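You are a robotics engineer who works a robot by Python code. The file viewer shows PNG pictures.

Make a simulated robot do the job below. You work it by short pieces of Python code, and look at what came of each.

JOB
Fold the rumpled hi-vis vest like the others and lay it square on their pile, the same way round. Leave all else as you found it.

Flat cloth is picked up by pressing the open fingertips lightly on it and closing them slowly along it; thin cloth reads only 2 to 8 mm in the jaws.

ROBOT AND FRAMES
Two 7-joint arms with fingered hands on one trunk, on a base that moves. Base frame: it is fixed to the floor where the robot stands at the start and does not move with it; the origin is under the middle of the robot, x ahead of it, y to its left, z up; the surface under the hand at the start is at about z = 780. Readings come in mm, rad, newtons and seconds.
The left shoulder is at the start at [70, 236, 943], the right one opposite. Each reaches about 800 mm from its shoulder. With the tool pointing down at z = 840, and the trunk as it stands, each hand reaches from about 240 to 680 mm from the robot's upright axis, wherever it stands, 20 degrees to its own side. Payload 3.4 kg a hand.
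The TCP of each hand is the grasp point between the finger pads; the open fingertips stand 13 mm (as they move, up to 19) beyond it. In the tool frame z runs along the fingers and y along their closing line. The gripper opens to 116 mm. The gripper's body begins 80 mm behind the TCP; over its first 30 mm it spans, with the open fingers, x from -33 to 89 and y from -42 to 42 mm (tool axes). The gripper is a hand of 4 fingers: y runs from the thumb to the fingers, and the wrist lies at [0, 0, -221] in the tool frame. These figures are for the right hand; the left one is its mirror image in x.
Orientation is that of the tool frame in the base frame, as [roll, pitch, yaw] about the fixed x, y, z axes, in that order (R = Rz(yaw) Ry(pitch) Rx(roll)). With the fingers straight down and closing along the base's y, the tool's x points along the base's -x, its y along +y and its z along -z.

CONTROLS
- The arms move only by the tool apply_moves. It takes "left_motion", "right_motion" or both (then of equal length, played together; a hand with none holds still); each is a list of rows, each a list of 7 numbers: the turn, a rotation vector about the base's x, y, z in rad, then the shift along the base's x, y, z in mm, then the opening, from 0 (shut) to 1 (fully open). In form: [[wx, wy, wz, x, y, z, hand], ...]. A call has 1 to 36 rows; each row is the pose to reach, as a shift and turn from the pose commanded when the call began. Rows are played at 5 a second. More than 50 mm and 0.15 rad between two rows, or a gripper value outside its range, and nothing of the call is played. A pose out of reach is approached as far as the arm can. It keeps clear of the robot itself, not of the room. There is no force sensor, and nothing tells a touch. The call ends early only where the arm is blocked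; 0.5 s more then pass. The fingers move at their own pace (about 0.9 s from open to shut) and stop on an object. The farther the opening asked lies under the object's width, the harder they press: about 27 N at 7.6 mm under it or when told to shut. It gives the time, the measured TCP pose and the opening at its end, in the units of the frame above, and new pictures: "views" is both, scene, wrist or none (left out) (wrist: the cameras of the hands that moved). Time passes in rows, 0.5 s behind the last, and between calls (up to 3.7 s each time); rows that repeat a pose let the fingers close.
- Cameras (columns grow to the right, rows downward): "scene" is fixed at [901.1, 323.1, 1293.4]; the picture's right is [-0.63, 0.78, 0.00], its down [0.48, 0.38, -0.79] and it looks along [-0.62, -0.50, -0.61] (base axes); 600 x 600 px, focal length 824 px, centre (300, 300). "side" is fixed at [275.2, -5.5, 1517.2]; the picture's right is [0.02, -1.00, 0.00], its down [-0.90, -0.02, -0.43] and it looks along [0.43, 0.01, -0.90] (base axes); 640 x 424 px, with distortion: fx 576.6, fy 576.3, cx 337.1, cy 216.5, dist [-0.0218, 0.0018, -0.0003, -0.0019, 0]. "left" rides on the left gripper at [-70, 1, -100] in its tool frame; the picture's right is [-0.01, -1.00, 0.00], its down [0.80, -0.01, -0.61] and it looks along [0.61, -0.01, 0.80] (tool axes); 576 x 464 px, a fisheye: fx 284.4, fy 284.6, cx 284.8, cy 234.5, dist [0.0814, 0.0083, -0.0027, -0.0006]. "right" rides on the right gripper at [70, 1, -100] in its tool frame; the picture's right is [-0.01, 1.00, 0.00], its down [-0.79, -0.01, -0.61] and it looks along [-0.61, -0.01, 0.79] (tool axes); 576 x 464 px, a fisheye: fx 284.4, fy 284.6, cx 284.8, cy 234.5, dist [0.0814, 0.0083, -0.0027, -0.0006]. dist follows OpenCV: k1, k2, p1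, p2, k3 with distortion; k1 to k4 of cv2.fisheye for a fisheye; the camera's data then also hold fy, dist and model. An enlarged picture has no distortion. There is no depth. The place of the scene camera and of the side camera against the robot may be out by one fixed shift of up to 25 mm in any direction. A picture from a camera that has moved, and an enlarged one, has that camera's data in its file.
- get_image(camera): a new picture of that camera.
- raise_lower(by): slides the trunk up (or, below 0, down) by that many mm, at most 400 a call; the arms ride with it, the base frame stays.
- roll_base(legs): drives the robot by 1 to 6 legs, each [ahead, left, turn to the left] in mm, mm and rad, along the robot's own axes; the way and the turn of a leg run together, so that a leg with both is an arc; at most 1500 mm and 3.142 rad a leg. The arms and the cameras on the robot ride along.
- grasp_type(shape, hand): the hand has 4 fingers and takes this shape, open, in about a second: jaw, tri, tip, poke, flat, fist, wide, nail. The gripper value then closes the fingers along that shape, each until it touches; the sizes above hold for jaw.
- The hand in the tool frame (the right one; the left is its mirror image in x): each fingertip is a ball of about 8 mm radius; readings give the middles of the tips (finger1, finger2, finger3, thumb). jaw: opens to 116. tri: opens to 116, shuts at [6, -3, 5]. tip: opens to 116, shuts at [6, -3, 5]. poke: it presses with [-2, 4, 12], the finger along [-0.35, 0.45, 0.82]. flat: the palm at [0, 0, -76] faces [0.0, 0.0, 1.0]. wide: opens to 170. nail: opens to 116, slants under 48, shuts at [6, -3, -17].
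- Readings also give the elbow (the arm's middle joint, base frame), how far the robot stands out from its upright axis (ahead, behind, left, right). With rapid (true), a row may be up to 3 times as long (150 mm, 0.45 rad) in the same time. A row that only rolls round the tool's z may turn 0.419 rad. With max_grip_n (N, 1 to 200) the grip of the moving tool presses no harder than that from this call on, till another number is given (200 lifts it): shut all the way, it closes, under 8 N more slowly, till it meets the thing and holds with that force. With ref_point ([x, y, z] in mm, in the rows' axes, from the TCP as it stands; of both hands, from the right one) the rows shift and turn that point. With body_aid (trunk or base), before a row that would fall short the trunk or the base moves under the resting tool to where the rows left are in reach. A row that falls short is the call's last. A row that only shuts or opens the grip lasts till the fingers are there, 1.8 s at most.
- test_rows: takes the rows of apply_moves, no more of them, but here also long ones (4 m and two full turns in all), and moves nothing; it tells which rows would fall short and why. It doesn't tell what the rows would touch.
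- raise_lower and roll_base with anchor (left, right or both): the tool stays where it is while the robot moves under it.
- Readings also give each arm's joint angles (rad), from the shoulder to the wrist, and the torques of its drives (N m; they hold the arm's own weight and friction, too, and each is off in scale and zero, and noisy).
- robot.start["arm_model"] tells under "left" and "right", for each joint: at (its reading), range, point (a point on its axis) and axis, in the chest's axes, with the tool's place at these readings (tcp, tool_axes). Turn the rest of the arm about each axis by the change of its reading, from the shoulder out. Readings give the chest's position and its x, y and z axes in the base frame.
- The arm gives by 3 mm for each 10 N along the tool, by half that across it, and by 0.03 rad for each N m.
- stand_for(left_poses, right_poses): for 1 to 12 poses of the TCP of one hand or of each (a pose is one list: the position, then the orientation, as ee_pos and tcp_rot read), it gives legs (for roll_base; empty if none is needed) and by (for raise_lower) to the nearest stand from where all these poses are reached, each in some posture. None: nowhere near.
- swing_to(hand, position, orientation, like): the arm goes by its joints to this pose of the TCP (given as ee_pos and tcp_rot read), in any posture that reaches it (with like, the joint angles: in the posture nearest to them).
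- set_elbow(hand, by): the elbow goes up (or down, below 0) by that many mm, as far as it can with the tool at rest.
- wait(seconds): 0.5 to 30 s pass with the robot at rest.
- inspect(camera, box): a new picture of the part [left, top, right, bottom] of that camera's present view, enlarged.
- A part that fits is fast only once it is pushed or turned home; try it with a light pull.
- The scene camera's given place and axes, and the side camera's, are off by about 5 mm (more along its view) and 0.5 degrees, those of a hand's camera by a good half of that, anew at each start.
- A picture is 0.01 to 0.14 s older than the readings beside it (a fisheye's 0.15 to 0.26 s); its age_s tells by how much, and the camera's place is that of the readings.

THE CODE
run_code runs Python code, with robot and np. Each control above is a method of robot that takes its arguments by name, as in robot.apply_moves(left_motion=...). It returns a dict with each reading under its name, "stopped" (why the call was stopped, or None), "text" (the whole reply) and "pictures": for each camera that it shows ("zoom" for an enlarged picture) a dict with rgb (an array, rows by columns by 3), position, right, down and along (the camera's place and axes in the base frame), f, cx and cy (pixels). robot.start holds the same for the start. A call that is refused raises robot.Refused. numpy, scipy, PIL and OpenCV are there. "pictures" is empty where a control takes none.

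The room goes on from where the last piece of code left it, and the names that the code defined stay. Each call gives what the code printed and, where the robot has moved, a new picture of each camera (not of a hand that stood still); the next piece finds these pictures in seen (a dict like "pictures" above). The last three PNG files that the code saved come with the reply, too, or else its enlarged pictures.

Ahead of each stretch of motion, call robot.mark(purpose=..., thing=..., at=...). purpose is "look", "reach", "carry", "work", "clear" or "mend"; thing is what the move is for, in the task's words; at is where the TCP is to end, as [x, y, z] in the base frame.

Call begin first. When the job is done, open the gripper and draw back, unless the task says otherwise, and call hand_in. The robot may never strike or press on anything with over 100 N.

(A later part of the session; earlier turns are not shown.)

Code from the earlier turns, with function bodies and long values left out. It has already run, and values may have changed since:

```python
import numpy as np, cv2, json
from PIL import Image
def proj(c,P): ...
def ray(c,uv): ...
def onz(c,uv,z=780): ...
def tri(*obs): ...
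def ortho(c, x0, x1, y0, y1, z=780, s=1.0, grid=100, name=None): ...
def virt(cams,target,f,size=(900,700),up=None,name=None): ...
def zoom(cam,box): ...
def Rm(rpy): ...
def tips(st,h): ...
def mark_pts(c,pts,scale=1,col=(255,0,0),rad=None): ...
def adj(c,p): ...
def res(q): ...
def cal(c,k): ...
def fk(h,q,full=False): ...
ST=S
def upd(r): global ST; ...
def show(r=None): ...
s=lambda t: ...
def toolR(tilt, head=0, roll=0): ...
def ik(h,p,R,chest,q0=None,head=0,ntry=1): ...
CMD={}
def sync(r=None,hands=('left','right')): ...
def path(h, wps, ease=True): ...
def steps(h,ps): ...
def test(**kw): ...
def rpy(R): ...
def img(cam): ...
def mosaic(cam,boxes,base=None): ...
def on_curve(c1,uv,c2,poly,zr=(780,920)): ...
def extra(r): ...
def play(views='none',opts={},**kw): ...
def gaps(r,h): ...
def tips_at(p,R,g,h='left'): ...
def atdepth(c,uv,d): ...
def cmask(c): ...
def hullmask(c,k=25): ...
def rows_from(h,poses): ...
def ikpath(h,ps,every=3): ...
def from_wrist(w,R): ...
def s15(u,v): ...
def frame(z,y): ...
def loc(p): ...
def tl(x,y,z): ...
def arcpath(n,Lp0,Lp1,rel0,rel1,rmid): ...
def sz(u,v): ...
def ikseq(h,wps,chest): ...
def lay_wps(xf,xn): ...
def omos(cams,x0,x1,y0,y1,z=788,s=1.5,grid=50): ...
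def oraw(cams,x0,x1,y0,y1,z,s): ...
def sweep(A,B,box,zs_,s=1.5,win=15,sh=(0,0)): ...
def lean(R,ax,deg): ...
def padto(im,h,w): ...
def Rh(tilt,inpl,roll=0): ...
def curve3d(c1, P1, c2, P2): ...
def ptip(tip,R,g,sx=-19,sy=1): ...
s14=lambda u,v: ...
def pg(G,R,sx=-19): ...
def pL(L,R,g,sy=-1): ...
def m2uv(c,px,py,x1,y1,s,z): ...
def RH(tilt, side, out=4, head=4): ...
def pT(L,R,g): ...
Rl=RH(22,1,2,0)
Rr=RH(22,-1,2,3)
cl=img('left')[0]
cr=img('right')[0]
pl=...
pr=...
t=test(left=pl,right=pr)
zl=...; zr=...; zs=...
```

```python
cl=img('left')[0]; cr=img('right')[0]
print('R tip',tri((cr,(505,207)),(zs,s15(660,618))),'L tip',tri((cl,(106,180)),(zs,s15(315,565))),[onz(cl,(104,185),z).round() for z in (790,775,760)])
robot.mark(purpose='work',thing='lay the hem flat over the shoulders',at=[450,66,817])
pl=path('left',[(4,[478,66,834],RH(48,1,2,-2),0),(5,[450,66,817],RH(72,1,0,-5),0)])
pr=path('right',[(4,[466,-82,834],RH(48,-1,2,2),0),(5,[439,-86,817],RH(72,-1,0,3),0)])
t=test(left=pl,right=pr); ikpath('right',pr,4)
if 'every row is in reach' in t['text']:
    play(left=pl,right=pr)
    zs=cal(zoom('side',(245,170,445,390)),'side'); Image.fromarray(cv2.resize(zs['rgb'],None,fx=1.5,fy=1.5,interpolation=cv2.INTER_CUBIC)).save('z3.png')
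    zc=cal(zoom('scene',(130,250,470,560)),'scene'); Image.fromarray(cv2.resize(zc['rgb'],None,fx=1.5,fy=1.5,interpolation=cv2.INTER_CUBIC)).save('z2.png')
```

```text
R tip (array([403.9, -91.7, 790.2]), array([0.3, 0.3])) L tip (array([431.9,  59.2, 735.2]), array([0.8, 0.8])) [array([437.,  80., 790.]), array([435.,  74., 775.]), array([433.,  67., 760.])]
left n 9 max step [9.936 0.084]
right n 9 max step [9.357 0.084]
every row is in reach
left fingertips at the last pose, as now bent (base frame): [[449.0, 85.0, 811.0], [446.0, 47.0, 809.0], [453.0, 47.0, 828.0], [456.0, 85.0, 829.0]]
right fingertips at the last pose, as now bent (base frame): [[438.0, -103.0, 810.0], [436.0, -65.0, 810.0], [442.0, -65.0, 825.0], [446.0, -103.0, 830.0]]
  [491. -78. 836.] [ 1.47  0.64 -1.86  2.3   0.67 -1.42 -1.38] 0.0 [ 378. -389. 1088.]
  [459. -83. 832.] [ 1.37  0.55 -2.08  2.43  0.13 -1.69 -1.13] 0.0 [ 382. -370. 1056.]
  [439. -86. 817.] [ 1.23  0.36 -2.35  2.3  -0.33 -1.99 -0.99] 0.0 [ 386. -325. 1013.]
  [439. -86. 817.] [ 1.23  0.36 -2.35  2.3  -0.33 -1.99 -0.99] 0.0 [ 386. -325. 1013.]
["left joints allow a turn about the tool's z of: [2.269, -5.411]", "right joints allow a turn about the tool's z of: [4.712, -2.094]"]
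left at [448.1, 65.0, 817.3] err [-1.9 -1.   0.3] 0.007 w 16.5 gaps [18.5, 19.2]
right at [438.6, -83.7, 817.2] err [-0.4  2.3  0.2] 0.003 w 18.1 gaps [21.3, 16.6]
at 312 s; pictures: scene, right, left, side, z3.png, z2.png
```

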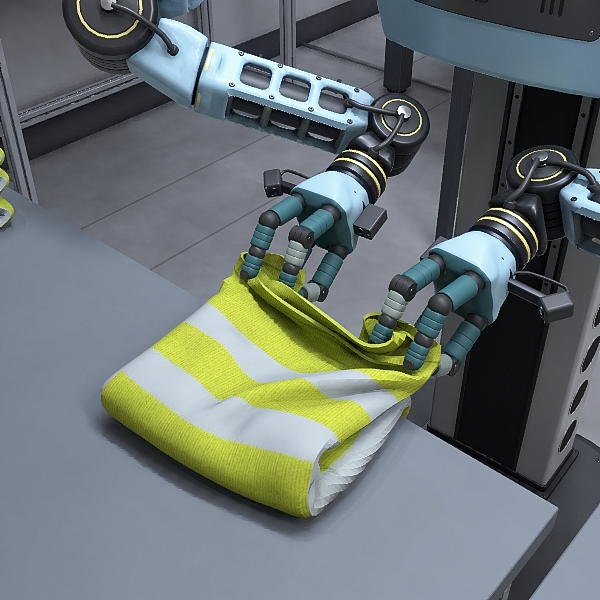

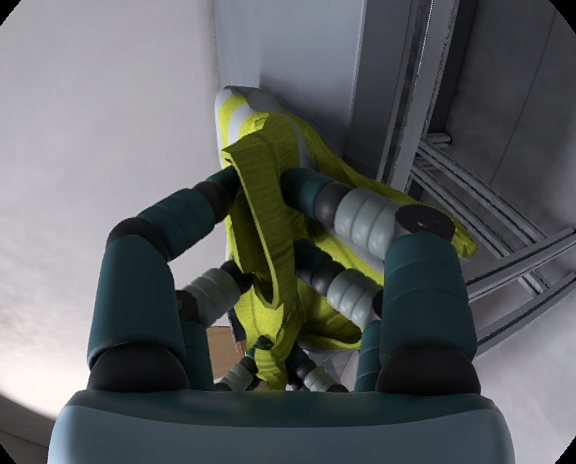

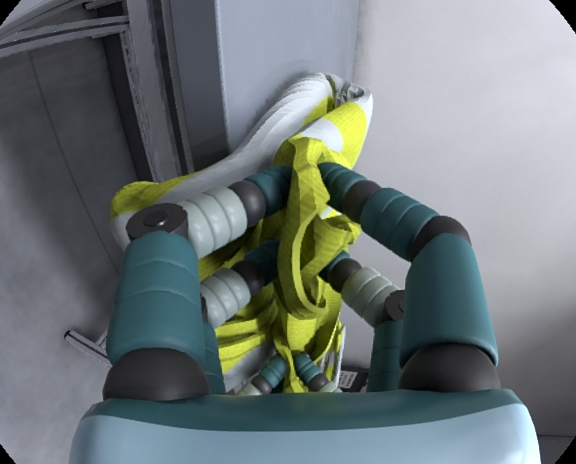

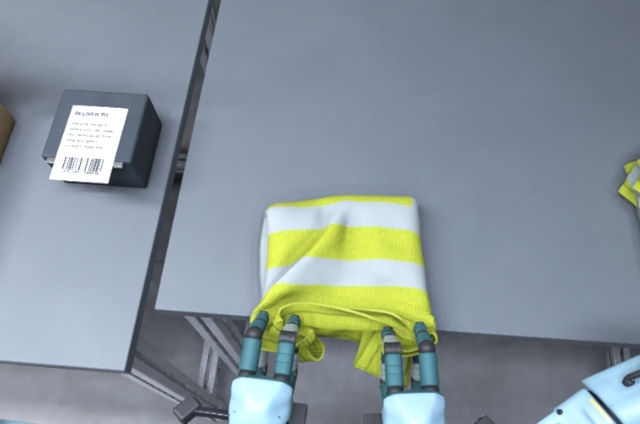

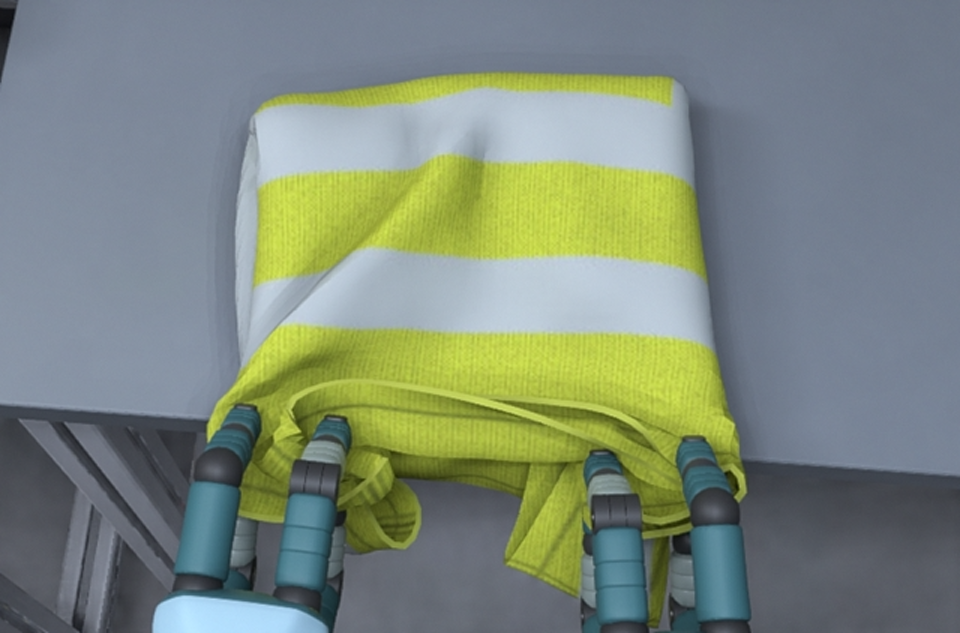

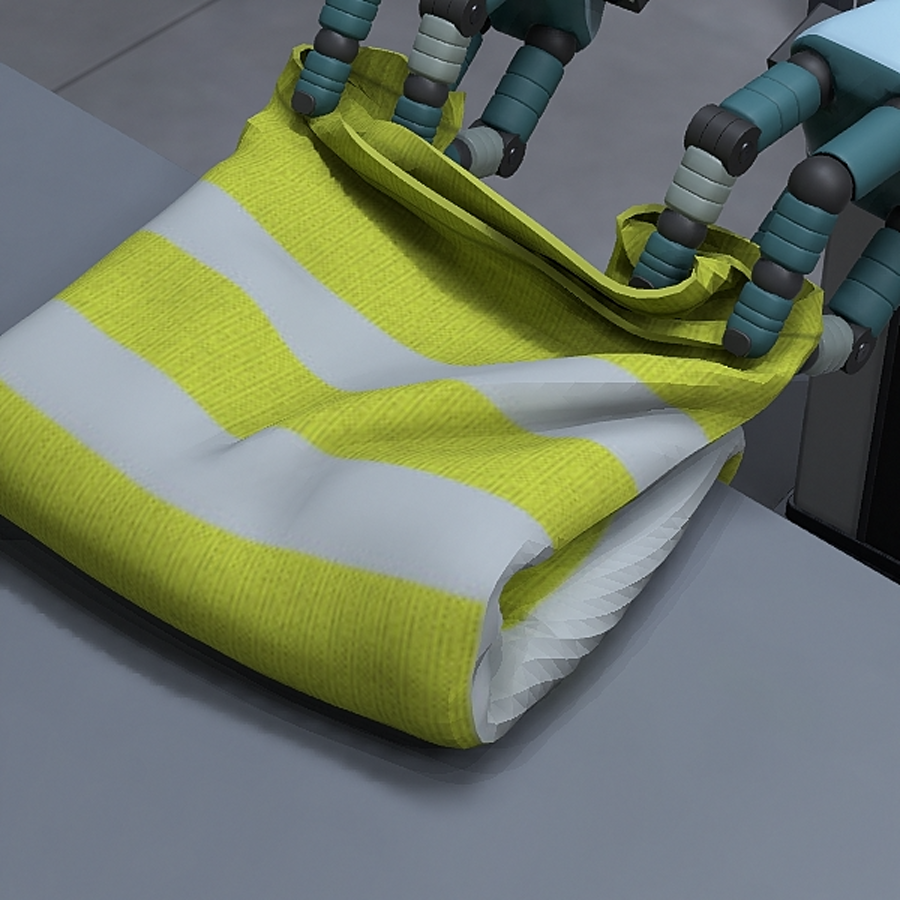

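```python
robot.mark(purpose='clear',thing='hem of the halved vest',at=[385,60,790])
Rl=RH(74,1,0,-5); Rr=RH(74,-1,0,4)
pl=path('left',[(4,pT((441,66,806),Rl,0.5),Rl,0.5)]); pr=path('right',[(4,pT((431,-86,806),Rr,0.5),Rr,0.5)])
t=test(left=pl,right=pr)
if 'every row is in reach' in t['text']:
    play(left=pl,right=pr)
    zs=cal(zoom('side',(245,180,445,400)),'side'); Image.fromarray(cv2.resize(zs['rgb'],None,fx=1.5,fy=1.5,interpolation=cv2.INTER_CUBIC)).save('z3.png')
    zc=cal(zoom('scene',(190,220,470,500)),'scene'); Image.fromarray(cv2.resize(zc['rgb'],None,fx=1.5,fy=1.5,interpolation=cv2.INTER_CUBIC)).save('z2.png')
```

```text
left n 4 max step [8.772 0.009]
right n 4 max step [8.726 0.01 ]
every row is in reach
left fingertips at the last pose, as now bent (base frame): [[445.0, 85.0, 839.0], [442.0, 47.0, 835.0], [450.0, 46.0, 854.0], [453.0, 84.0, 855.0]]
right fingertips at the last pose, as now bent (base frame): [[435.0, -103.0, 838.0], [433.0, -65.0, 836.0], [439.0, -65.0, 852.0], [445.0, -102.0, 857.0]]
["left joints allow a turn about the tool's z of: [2.094, -5.411]", "right joints allow a turn about the tool's z of: [5.236, -1.92]"]
left at [445.7, 64.8, 843.4] err [-0.5 -0.7  1.2] 0.005 w 58.4 gaps [74.7, 74.3]
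right at [435.1, -85.3, 842.3] err [-1.1  0.3  0.1] 0.003 w 58.5 gaps [74.5, 74.2]
at 314 s; pictures: scene, right, left, side, z3.png, z2.png
```

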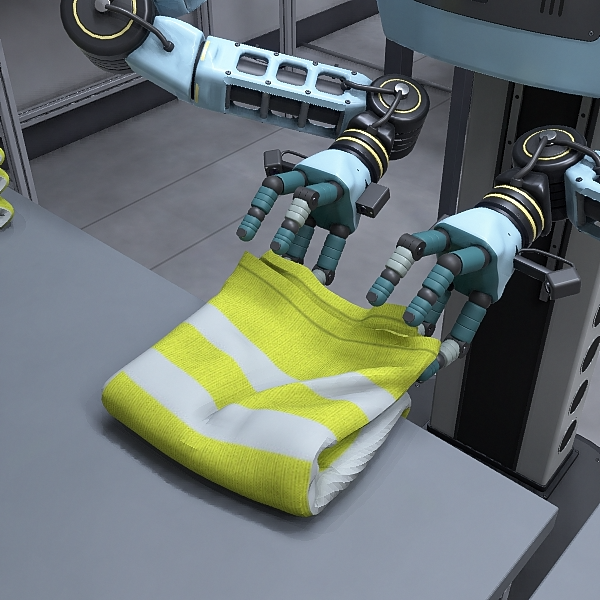

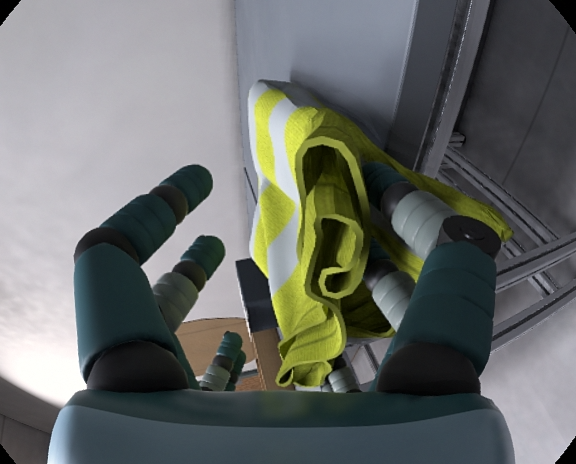

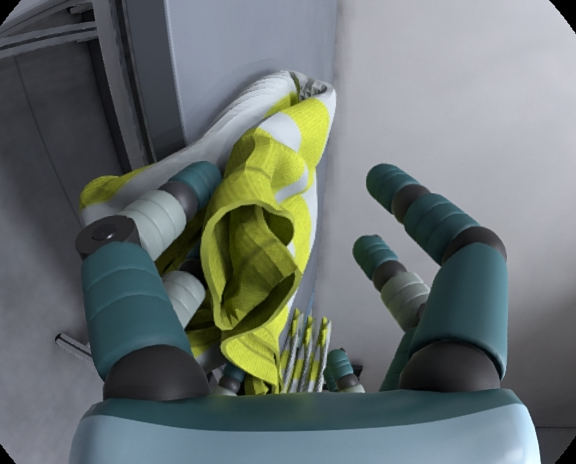

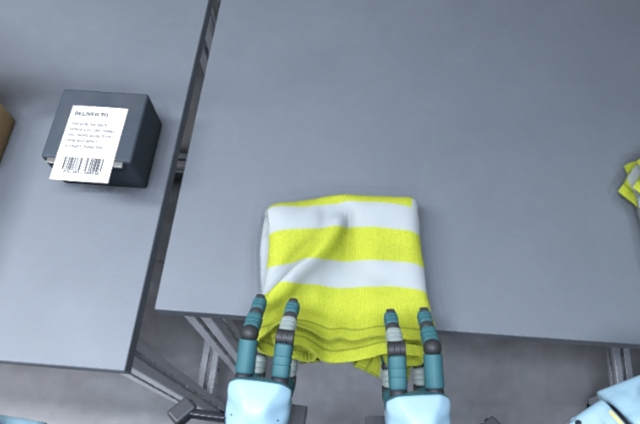

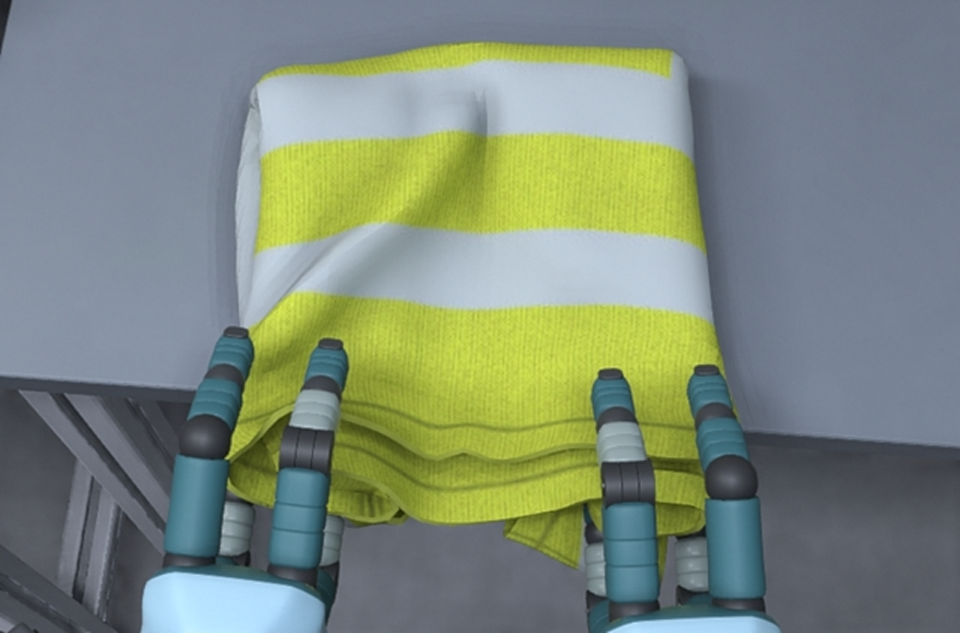

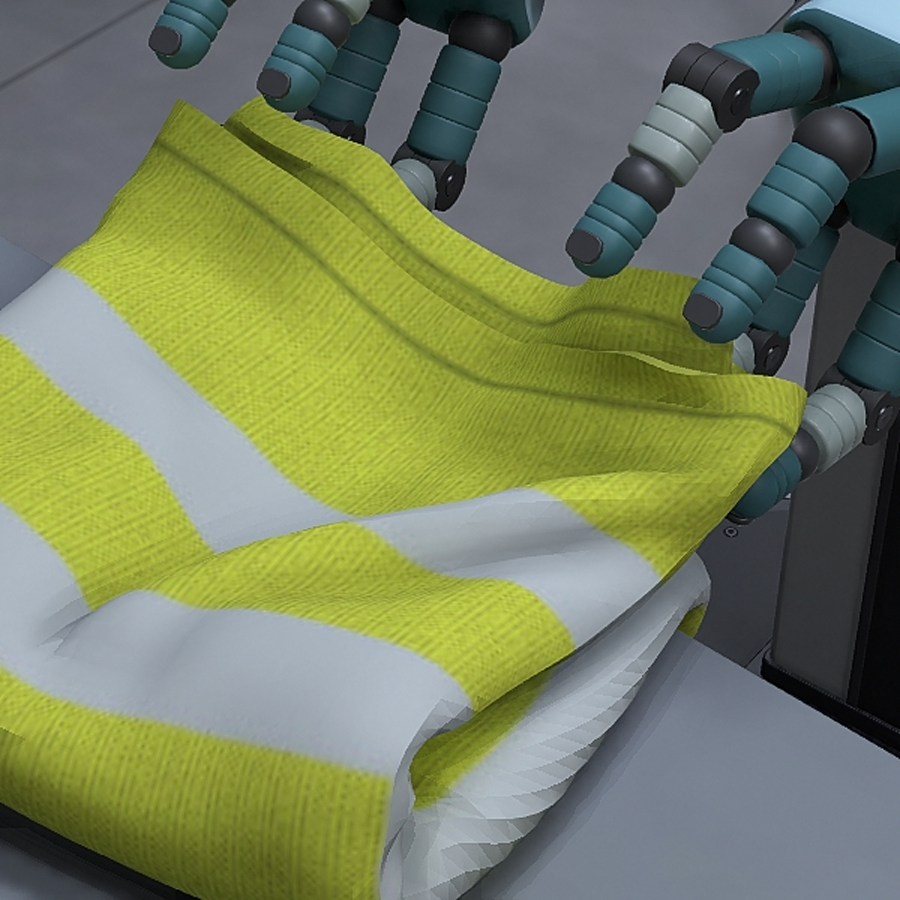

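```python
RLc=Rh(82,-9,180); RRc=Rh(82,12,180)
robot.mark(purpose='reach',thing='open end of the folded vest (hem and straps)',at=[445,50,790])
pl=path('left',[(4,pT((405,64,796),Rh(78,-7,180),0.6),Rh(78,-7,180),0.6),(3,pT((374,58,772),RLc,0.72),RLc,0.72),(4,pT((368,50,728),RLc,0.85),None,0.85)])
pr=path('right',[(4,pT((398,-86,798),Rh(78,8,180),0.6),Rh(78,8,180),0.6),(3,pT((368,-84,776),RRc,0.72),RRc,0.72),(4,pT((362,-78,732),RRc,0.85),None,0.85)])
t=test(left=pl,right=pr); ikpath('right',pr,4)
if 'every row is in reach' in t['text']:
    play(left=pl,right=pr)
    zs=cal(zoom('side',(245,180,445,400)),'side'); Image.fromarray(cv2.resize(zs['rgb'],None,fx=1.5,fy=1.5,interpolation=cv2.INTER_CUBIC)).save('z3.png')
    zl=zoom('left',(150,70,430,350)); zr=zoom('right',(150,70,430,350))
    Image.fromarray(cv2.resize(zl['rgb'],None,fx=1.5,fy=1.5,interpolation=cv2.INTER_CUBIC)).save('z1.png'); Image.fromarray(cv2.resize(zr['rgb'],None,fx=1.5,fy=1.5,interpolation=cv2.INTER_CUBIC)).save('z2.png')
```

```text
left n 11 max step [14.658  0.026]
right n 11 max step [13.889  0.033]
every row is in reach
left fingertips at the last pose, as now bent (base frame): [[373.0, 69.0, 749.0], [367.0, 31.0, 749.0], [377.0, 31.0, 823.0], [383.0, 68.0, 822.0]]
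right fingertips at the last pose, as now bent (base frame): [[368.0, -95.0, 752.0], [361.0, -58.0, 753.0], [371.0, -58.0, 826.0], [378.0, -94.0, 825.0]]
  [433. -86. 842.] [ 1.1   0.51 -2.24  2.37 -0.56 -1.94 -1.2 ] 0.0 [ 358. -360.  991.]
  [390. -86. 837.] [ 1.    0.5  -2.36  2.36 -0.82 -2.   -1.21] 0.0 [ 343. -360.  968.]
  [366. -82. 804.] [ 0.9   0.45 -2.43  2.22 -0.95 -2.   -1.16] 0.0 [ 329. -350.  945.]
  [365. -79. 789.] [ 0.87  0.43 -2.43  2.16 -0.95 -1.99 -1.13] 0.0 [ 325. -345.  938.]
["left joints allow a turn about the tool's z of: [1.745, -4.363]", "right joints allow a turn about the tool's z of: [4.363, -1.745]"]
left at [370.0, 50.4, 786.5] err [-1.1 -0.4  1.3] 0.005 w 100.2 gaps [116.0, 114.3]
right at [364.2, -77.5, 788.1] err [-0.9  1.5 -1.1] 0.007 w 100.2 gaps [114.3, 114.2]
at 318 s; pictures: scene, right, left, side, z3.png, z1.png, z2.png
```

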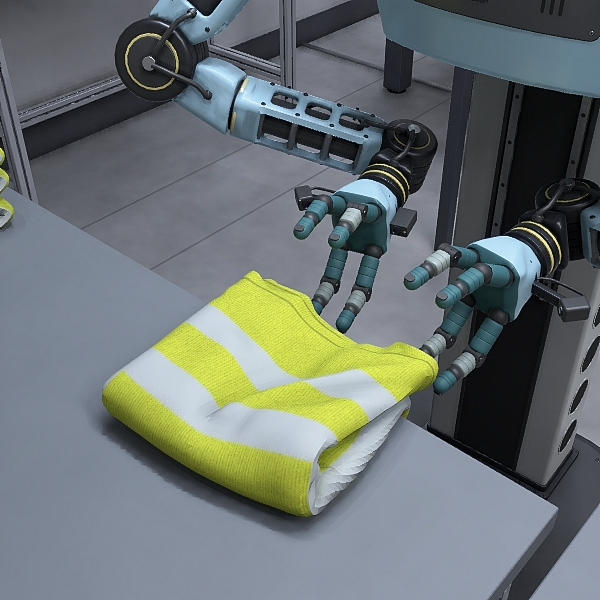

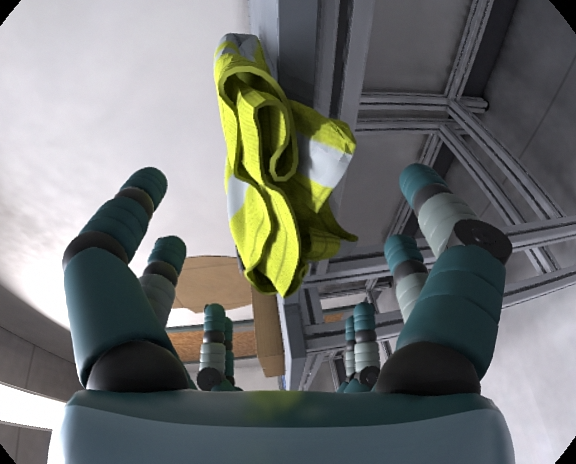

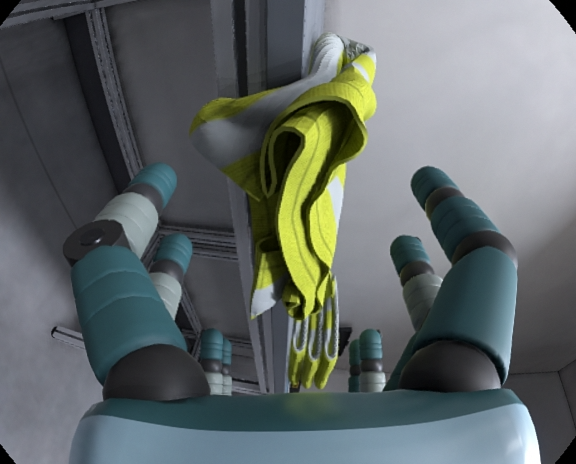

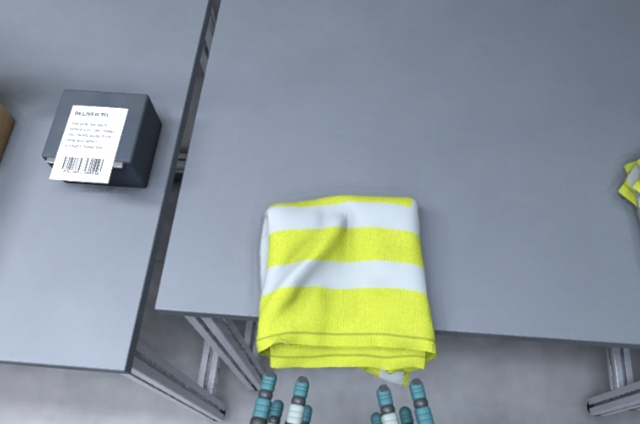

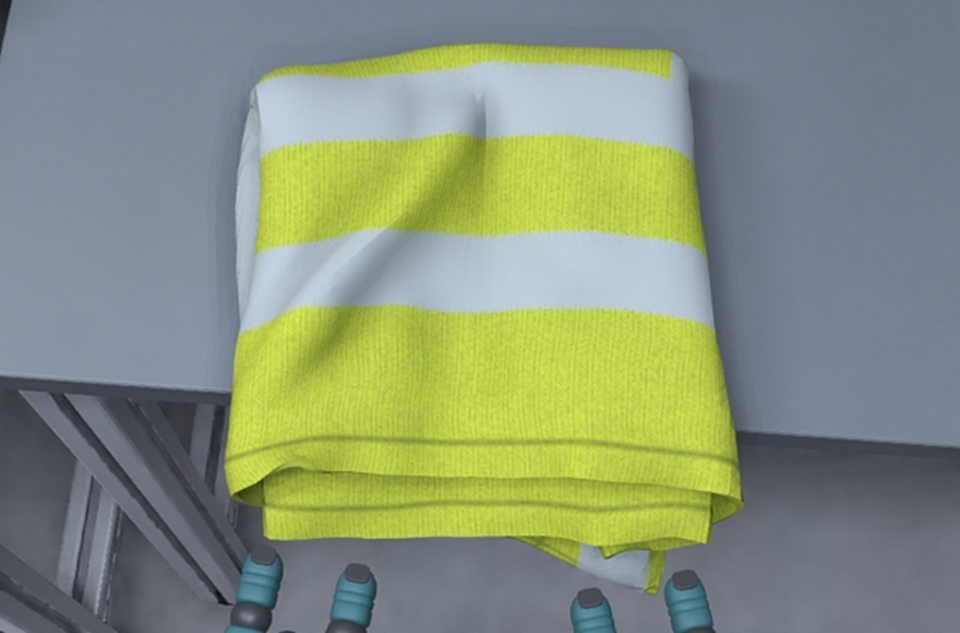

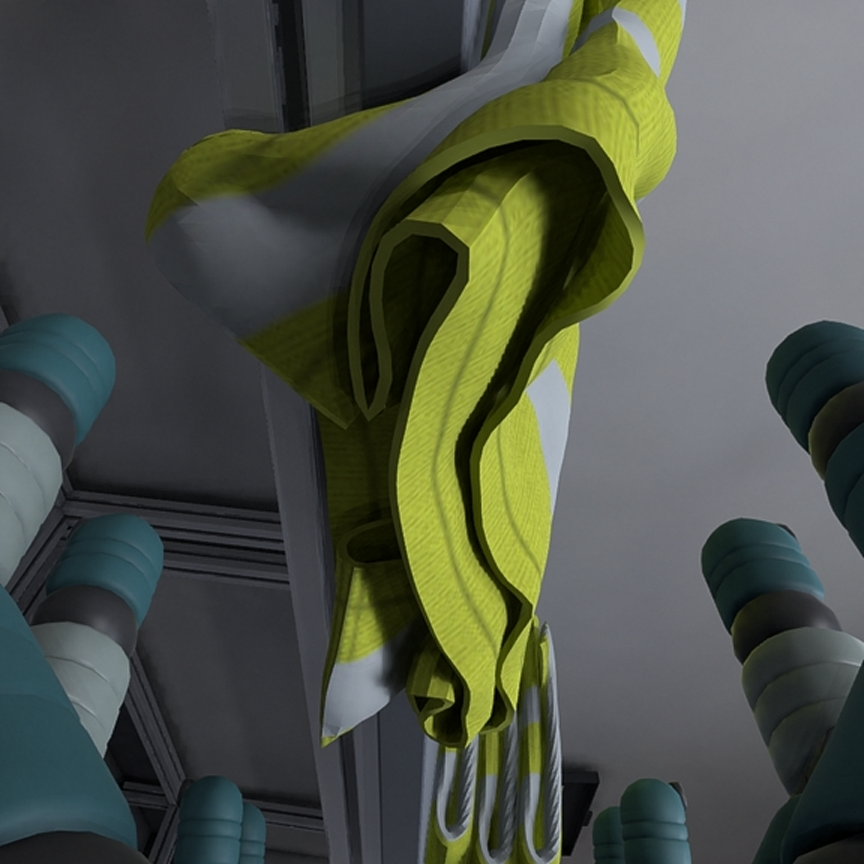

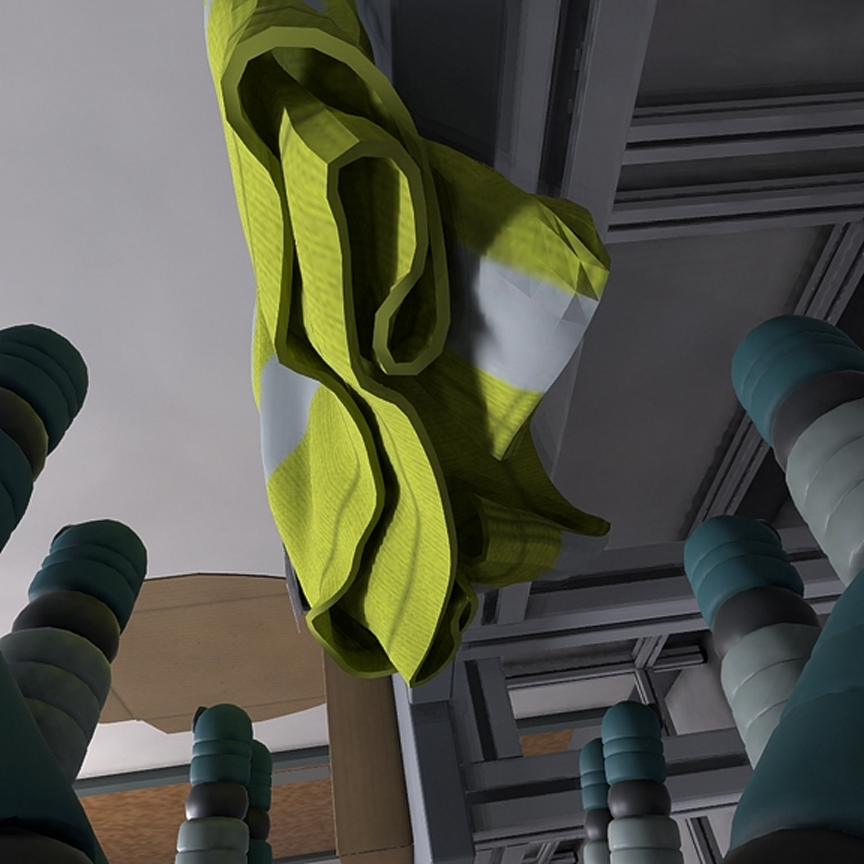

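```python
for n,a,b in [('R inner corner',(325,745),(608,268)),('R stripe',(338,662),(545,392)),('R outer corner',(352,568),(500,460)),('L inner corner',(205,140),(608,527)),('L inner b',(150,240),(608,535)),('L stripe',(240,340),(556,572)),('L outer',(347,428),(485,545)),('L flap edge',(370,418),(468,585)),('R flap edge',(420,655),(405,372)),('L hem top',(640,250),(310,618)),('R hem back apex',(445,745),(365,150)),('L hem back apex',(425,225),(412,686))]:
    print(n,tri((zl,s15(*a)),(zr,s15(*b))))
print('R inner',tri((zs,s15(652,592)),(zr,s15(608,268))))
print('L tip on plane',[ (zl['position']+ray(zl,s15(150,240))*t).round() for t in (130,150,170,190)])
print('L tip on plane',[ (zl['position']+ray(zl,s15(215,132))*t).round() for t in (130,150,170,190)])
Image.fromarray(omos([zs],370,680,-160,140,z=812,s=2.8)).save('map.png')
```

```text
R inner corner (array([392.3, -95.1, 753.9]), array([2.3, 2.3]))
R stripe (array([402.4, -60.1, 758. ]), array([2.5, 2.5]))
R outer corner (array([413.9, -28.5, 762.1]), array([2., 2.]))
L inner corner (array([462.9,  63.8, 710.7]), array([11.6, 11.6]))
L inner b (array([444.8,  48.7, 709.6]), array([2.4, 2.4]))
L stripe (array([423.4,  37.1, 736.6]), array([2.6, 2.6]))
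L outer (array([421.5,  16.1, 761.6]), array([2., 2.]))
L flap edge (array([414.3,  25.8, 768.4]), array([2.5, 2.5]))
R flap edge (array([410.5, -61.9, 784.4]), array([0.1, 0.1]))
L hem top (array([432.2,  62.3, 821.2]), array([3.4, 3.4]))
R hem back apex (array([ 406.7, -110.7,  792.5]), array([2.1, 2.1]))
L hem back apex (array([407.9,  75.5, 784.1]), array([0.7, 0.7]))
R inner (array([396.6, -92.5, 749.8]), array([0.6, 0.6]))
L tip on plane [array([387.,  80., 743.]), array([403.,  71., 735.]), array([419.,  63., 726.]), array([435.,  55., 718.])]
L tip on plane [array([397.,  93., 753.]), array([414.,  86., 746.]), array([432.,  80., 739.]), array([449.,  73., 732.])]
at 318 s; pictures: map.png
```

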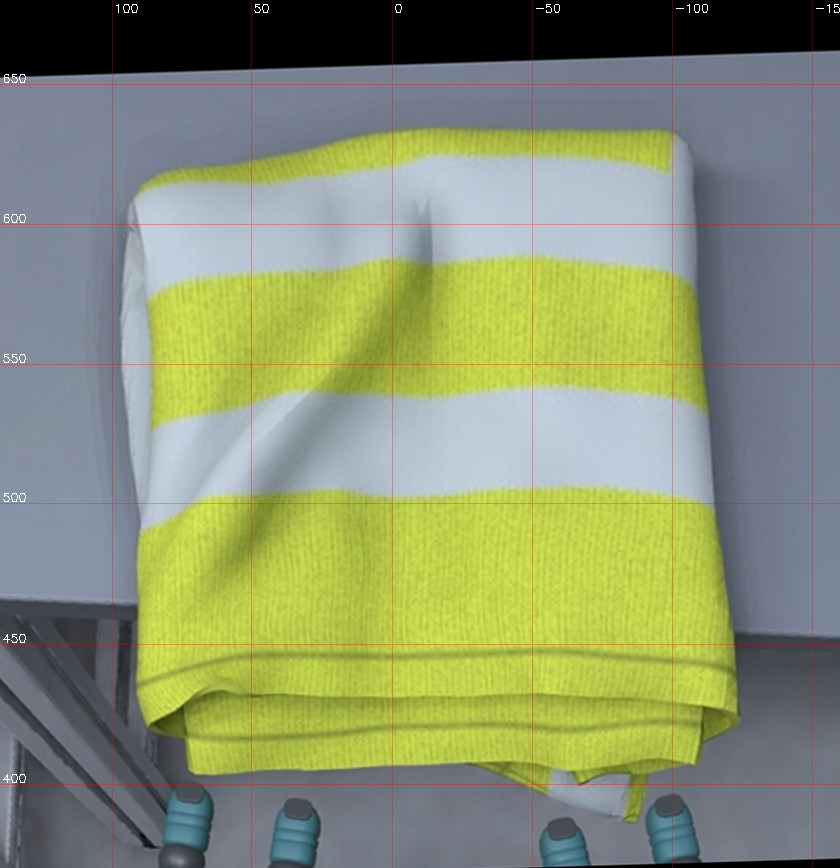

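```python
pl=path('left',[(3,pT((388,10,724),RLc,0.85),RLc,0.85),(4,pT((450,9,728),RLc,0.85),None,0.85),(3,pT((452,27,752),RLc,0.66),None,0.66),(4,pT((452,47,785),RLc,0.45),None,0.45)])
pr=path('right',[(3,pT((385,-74,728),RRc,0.85),RRc,0.85),(4,pT((445,-73,738),RRc,0.8),None,0.8),(3,pT((446,-76,760),RRc,0.63),None,0.63),(4,pT((447,-80,785),RRc,0.45),None,0.45)])
t=test(left=pl,right=pr)
if 'every row is in reach' in t['text']:
    play(left=pl,right=pr); print(tips(ST,'left').round(),tips(ST,'right').round())
    zs=cal(zoom('side',(245,180,445,400)),'side'); Image.fromarray(cv2.resize(zs['rgb'],None,fx=1.5,fy=1.5,interpolation=cv2.INTER_CUBIC)).save('z3.png')
    zl=zoom('left',(110,60,450,400)); zr=zoom('right',(130,60,470,400))
    Image.fromarray(cv2.resize(zl['rgb'],None,fx=1.5,fy=1.5,interpolation=cv2.INTER_CUBIC)).save('z1.png'); Image.fromarray(cv2.resize(zr['rgb'],None,fx=1.5,fy=1.5,interpolation=cv2.INTER_CUBIC)).save('z2.png')
```

```text
left n 14 max step [20.687  0.   ]
right n 14 max step [19.93  0.  ]
every row is in reach
left fingertips at the last pose, as now bent (base frame): [[451.0, 66.0, 762.0], [445.0, 28.0, 763.0], [461.0, 28.0, 876.0], [467.0, 65.0, 876.0]]
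right fingertips at the last pose, as now bent (base frame): [[447.0, -97.0, 761.0], [439.0, -60.0, 762.0], [455.0, -60.0, 875.0], [463.0, -96.0, 875.0]]
["left joints allow a turn about the tool's z of: [2.094, -4.538]", "right joints allow a turn about the tool's z of: [4.538, -2.094]"]
left at [450.4, 48.9, 819.1] err [-1.3  1.1  0.5] 0.003 w 31.6 gaps [41.0, 24.0]
right at [447.8, -79.2, 819.5] err [1.  1.8 0.9] 0.005 w 52.3 gaps [67.8, 68.7]
[[454.  67. 798.]
 [446.  30. 808.]
 [450.  30. 831.]
 [458.  67. 839.]] [[452. -97. 784.]
 [443. -60. 785.]
 [454. -59. 853.]
 [460. -96. 851.]]
at 322 s; pictures: scene, right, left, side, z3.png, z1.png, z2.png
```

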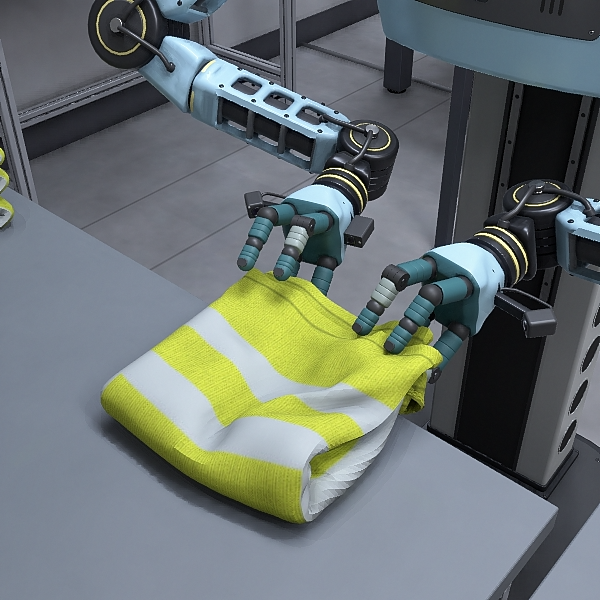

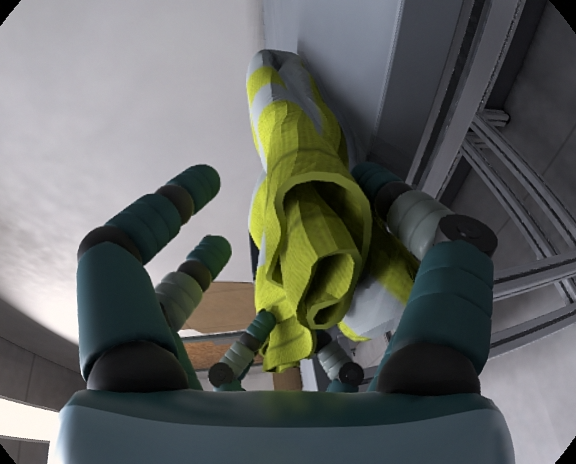

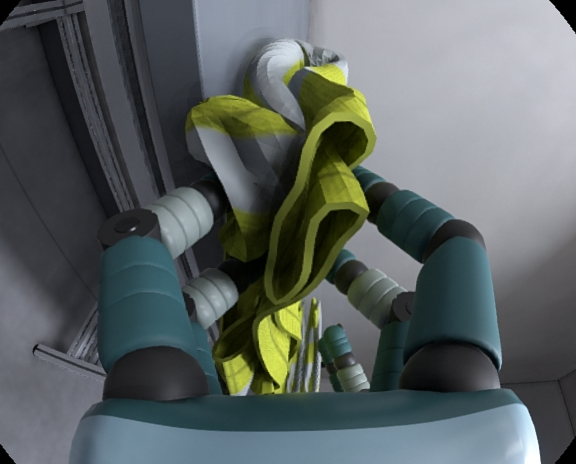

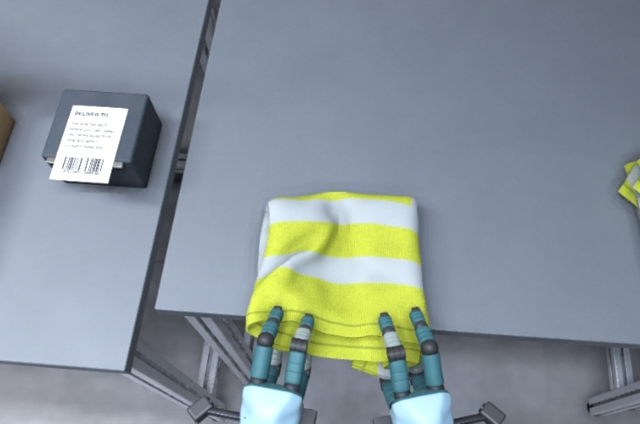

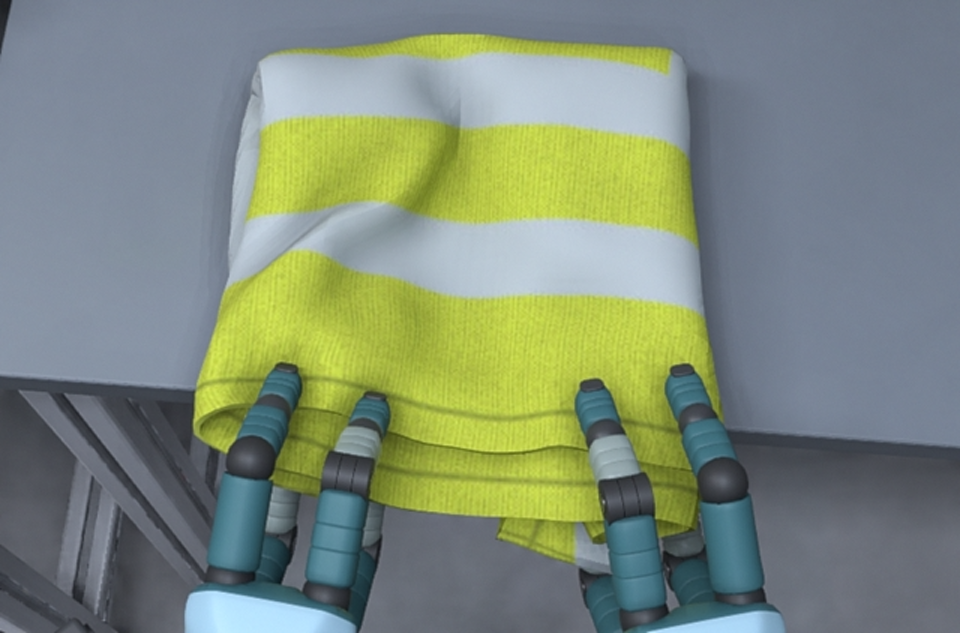

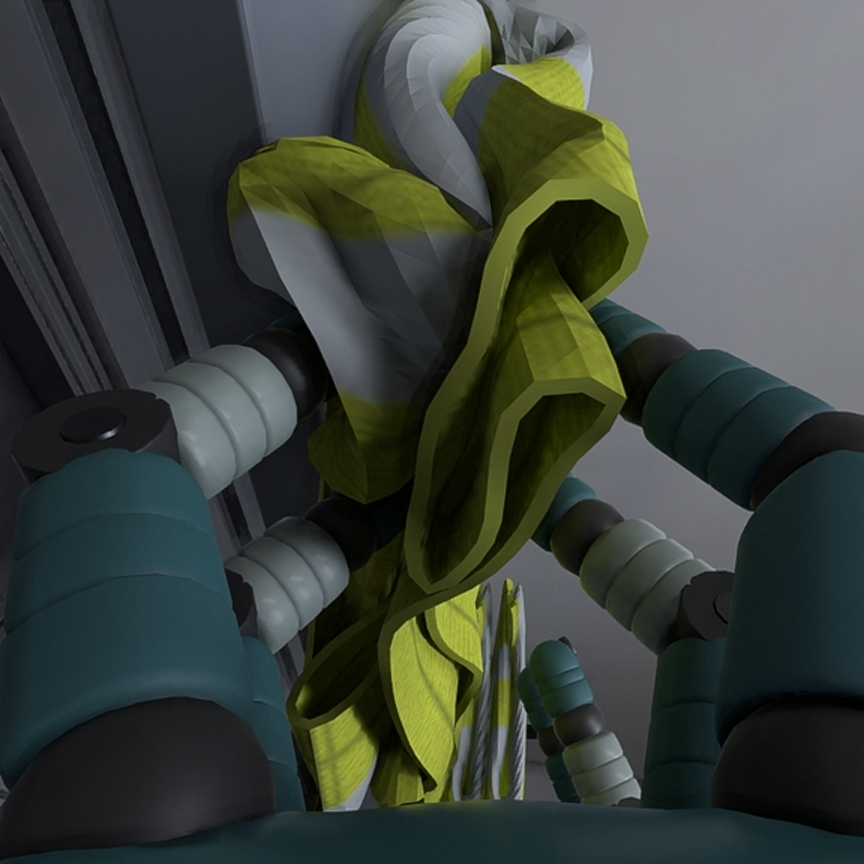

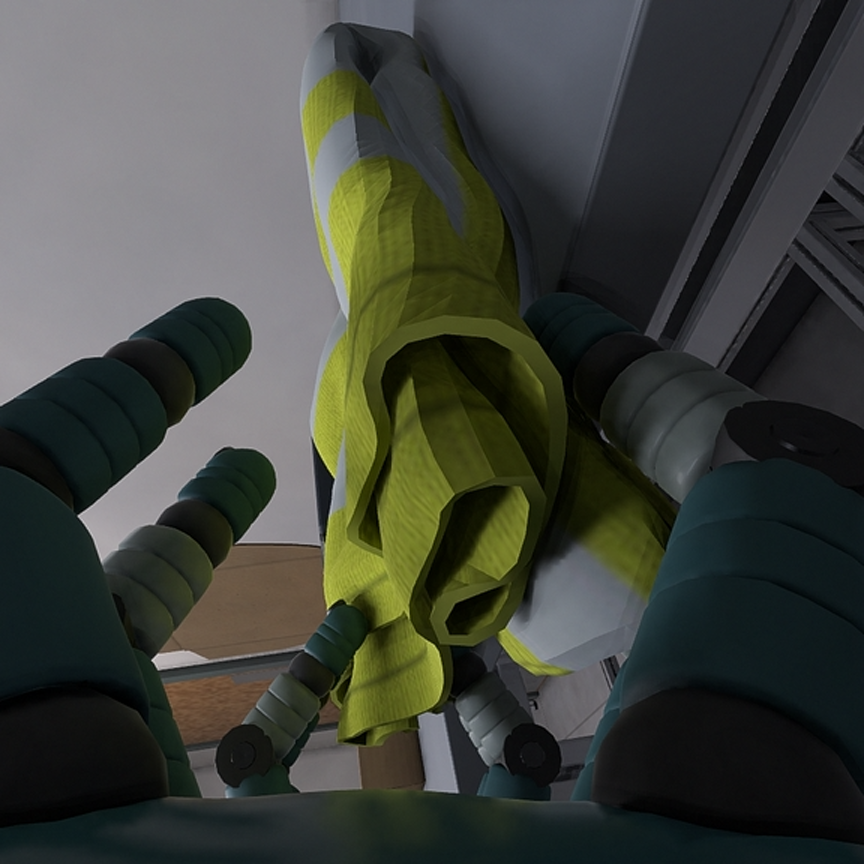

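```python
pL0=CMD['left'][0].copy(); pR0=CMD['right'][0].copy()
pl=[];pr=[]
for u in np.r_[np.arange(1,8)/7,1,1]:
    pl.append((pL0+np.array([1,0,-3])*u,RLc,0.45*(1-u))); pr.append((pR0+np.array([7,-1,-6])*u,RRc,0.45*(1-u)))
t=test(left=pl,right=pr)
if 'every row is in reach' in t['text']:
    play(left=pl,right=pr); print(tips(ST,'left').round(),tips(ST,'right').round())
    zs=cal(zoom('side',(245,180,445,400)),'side'); Image.fromarray(cv2.resize(zs['rgb'],None,fx=1.5,fy=1.5,interpolation=cv2.INTER_CUBIC)).save('z3.png')
    zl=zoom('left',(110,40,450,400)); zr=zoom('right',(130,40,470,400))
    Image.fromarray(cv2.resize(zl['rgb'],None,fx=1.5,fy=1.5,interpolation=cv2.INTER_CUBIC)).save('z1.png'); Image.fromarray(cv2.resize(zr['rgb'],None,fx=1.5,fy=1.5,interpolation=cv2.INTER_CUBIC)).save('z2.png')
```

```text
left n 9 max step [0.452 0.   ]
right n 9 max step [1.325 0.   ]
every row is in reach
left fingertips at the last pose, as now bent (base frame): [[456.0, 66.0, 793.0], [450.0, 29.0, 800.0], [454.0, 29.0, 833.0], [462.0, 65.0, 838.0]]
right fingertips at the last pose, as now bent (base frame): [[458.0, -98.0, 778.0], [449.0, -61.0, 778.0], [459.0, -61.0, 847.0], [466.0, -97.0, 846.0]]
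["left joints allow a turn about the tool's z of: [2.094, -4.538]", "right joints allow a turn about the tool's z of: [4.538, -2.094]"]
left at [452.2, 46.6, 816.4] err [-0.5 -1.2  0.8] 0.006 w 21.5 gaps [32.1, 17.3]
right at [454.5, -80.4, 812.5] err [ 0.7  1.6 -0.1] 0.004 w 4.2 gaps [21.6, 25.0]
[[455.  65. 799.]
 [449.  27. 808.]
 [451.  28. 825.]
 [460.  64. 831.]] [[462. -97. 800.]
 [453. -61. 801.]
 [458. -60. 825.]
 [465. -97. 822.]]
at 326 s; pictures: scene, right, left, side, z3.png, z1.png, z2.png
```

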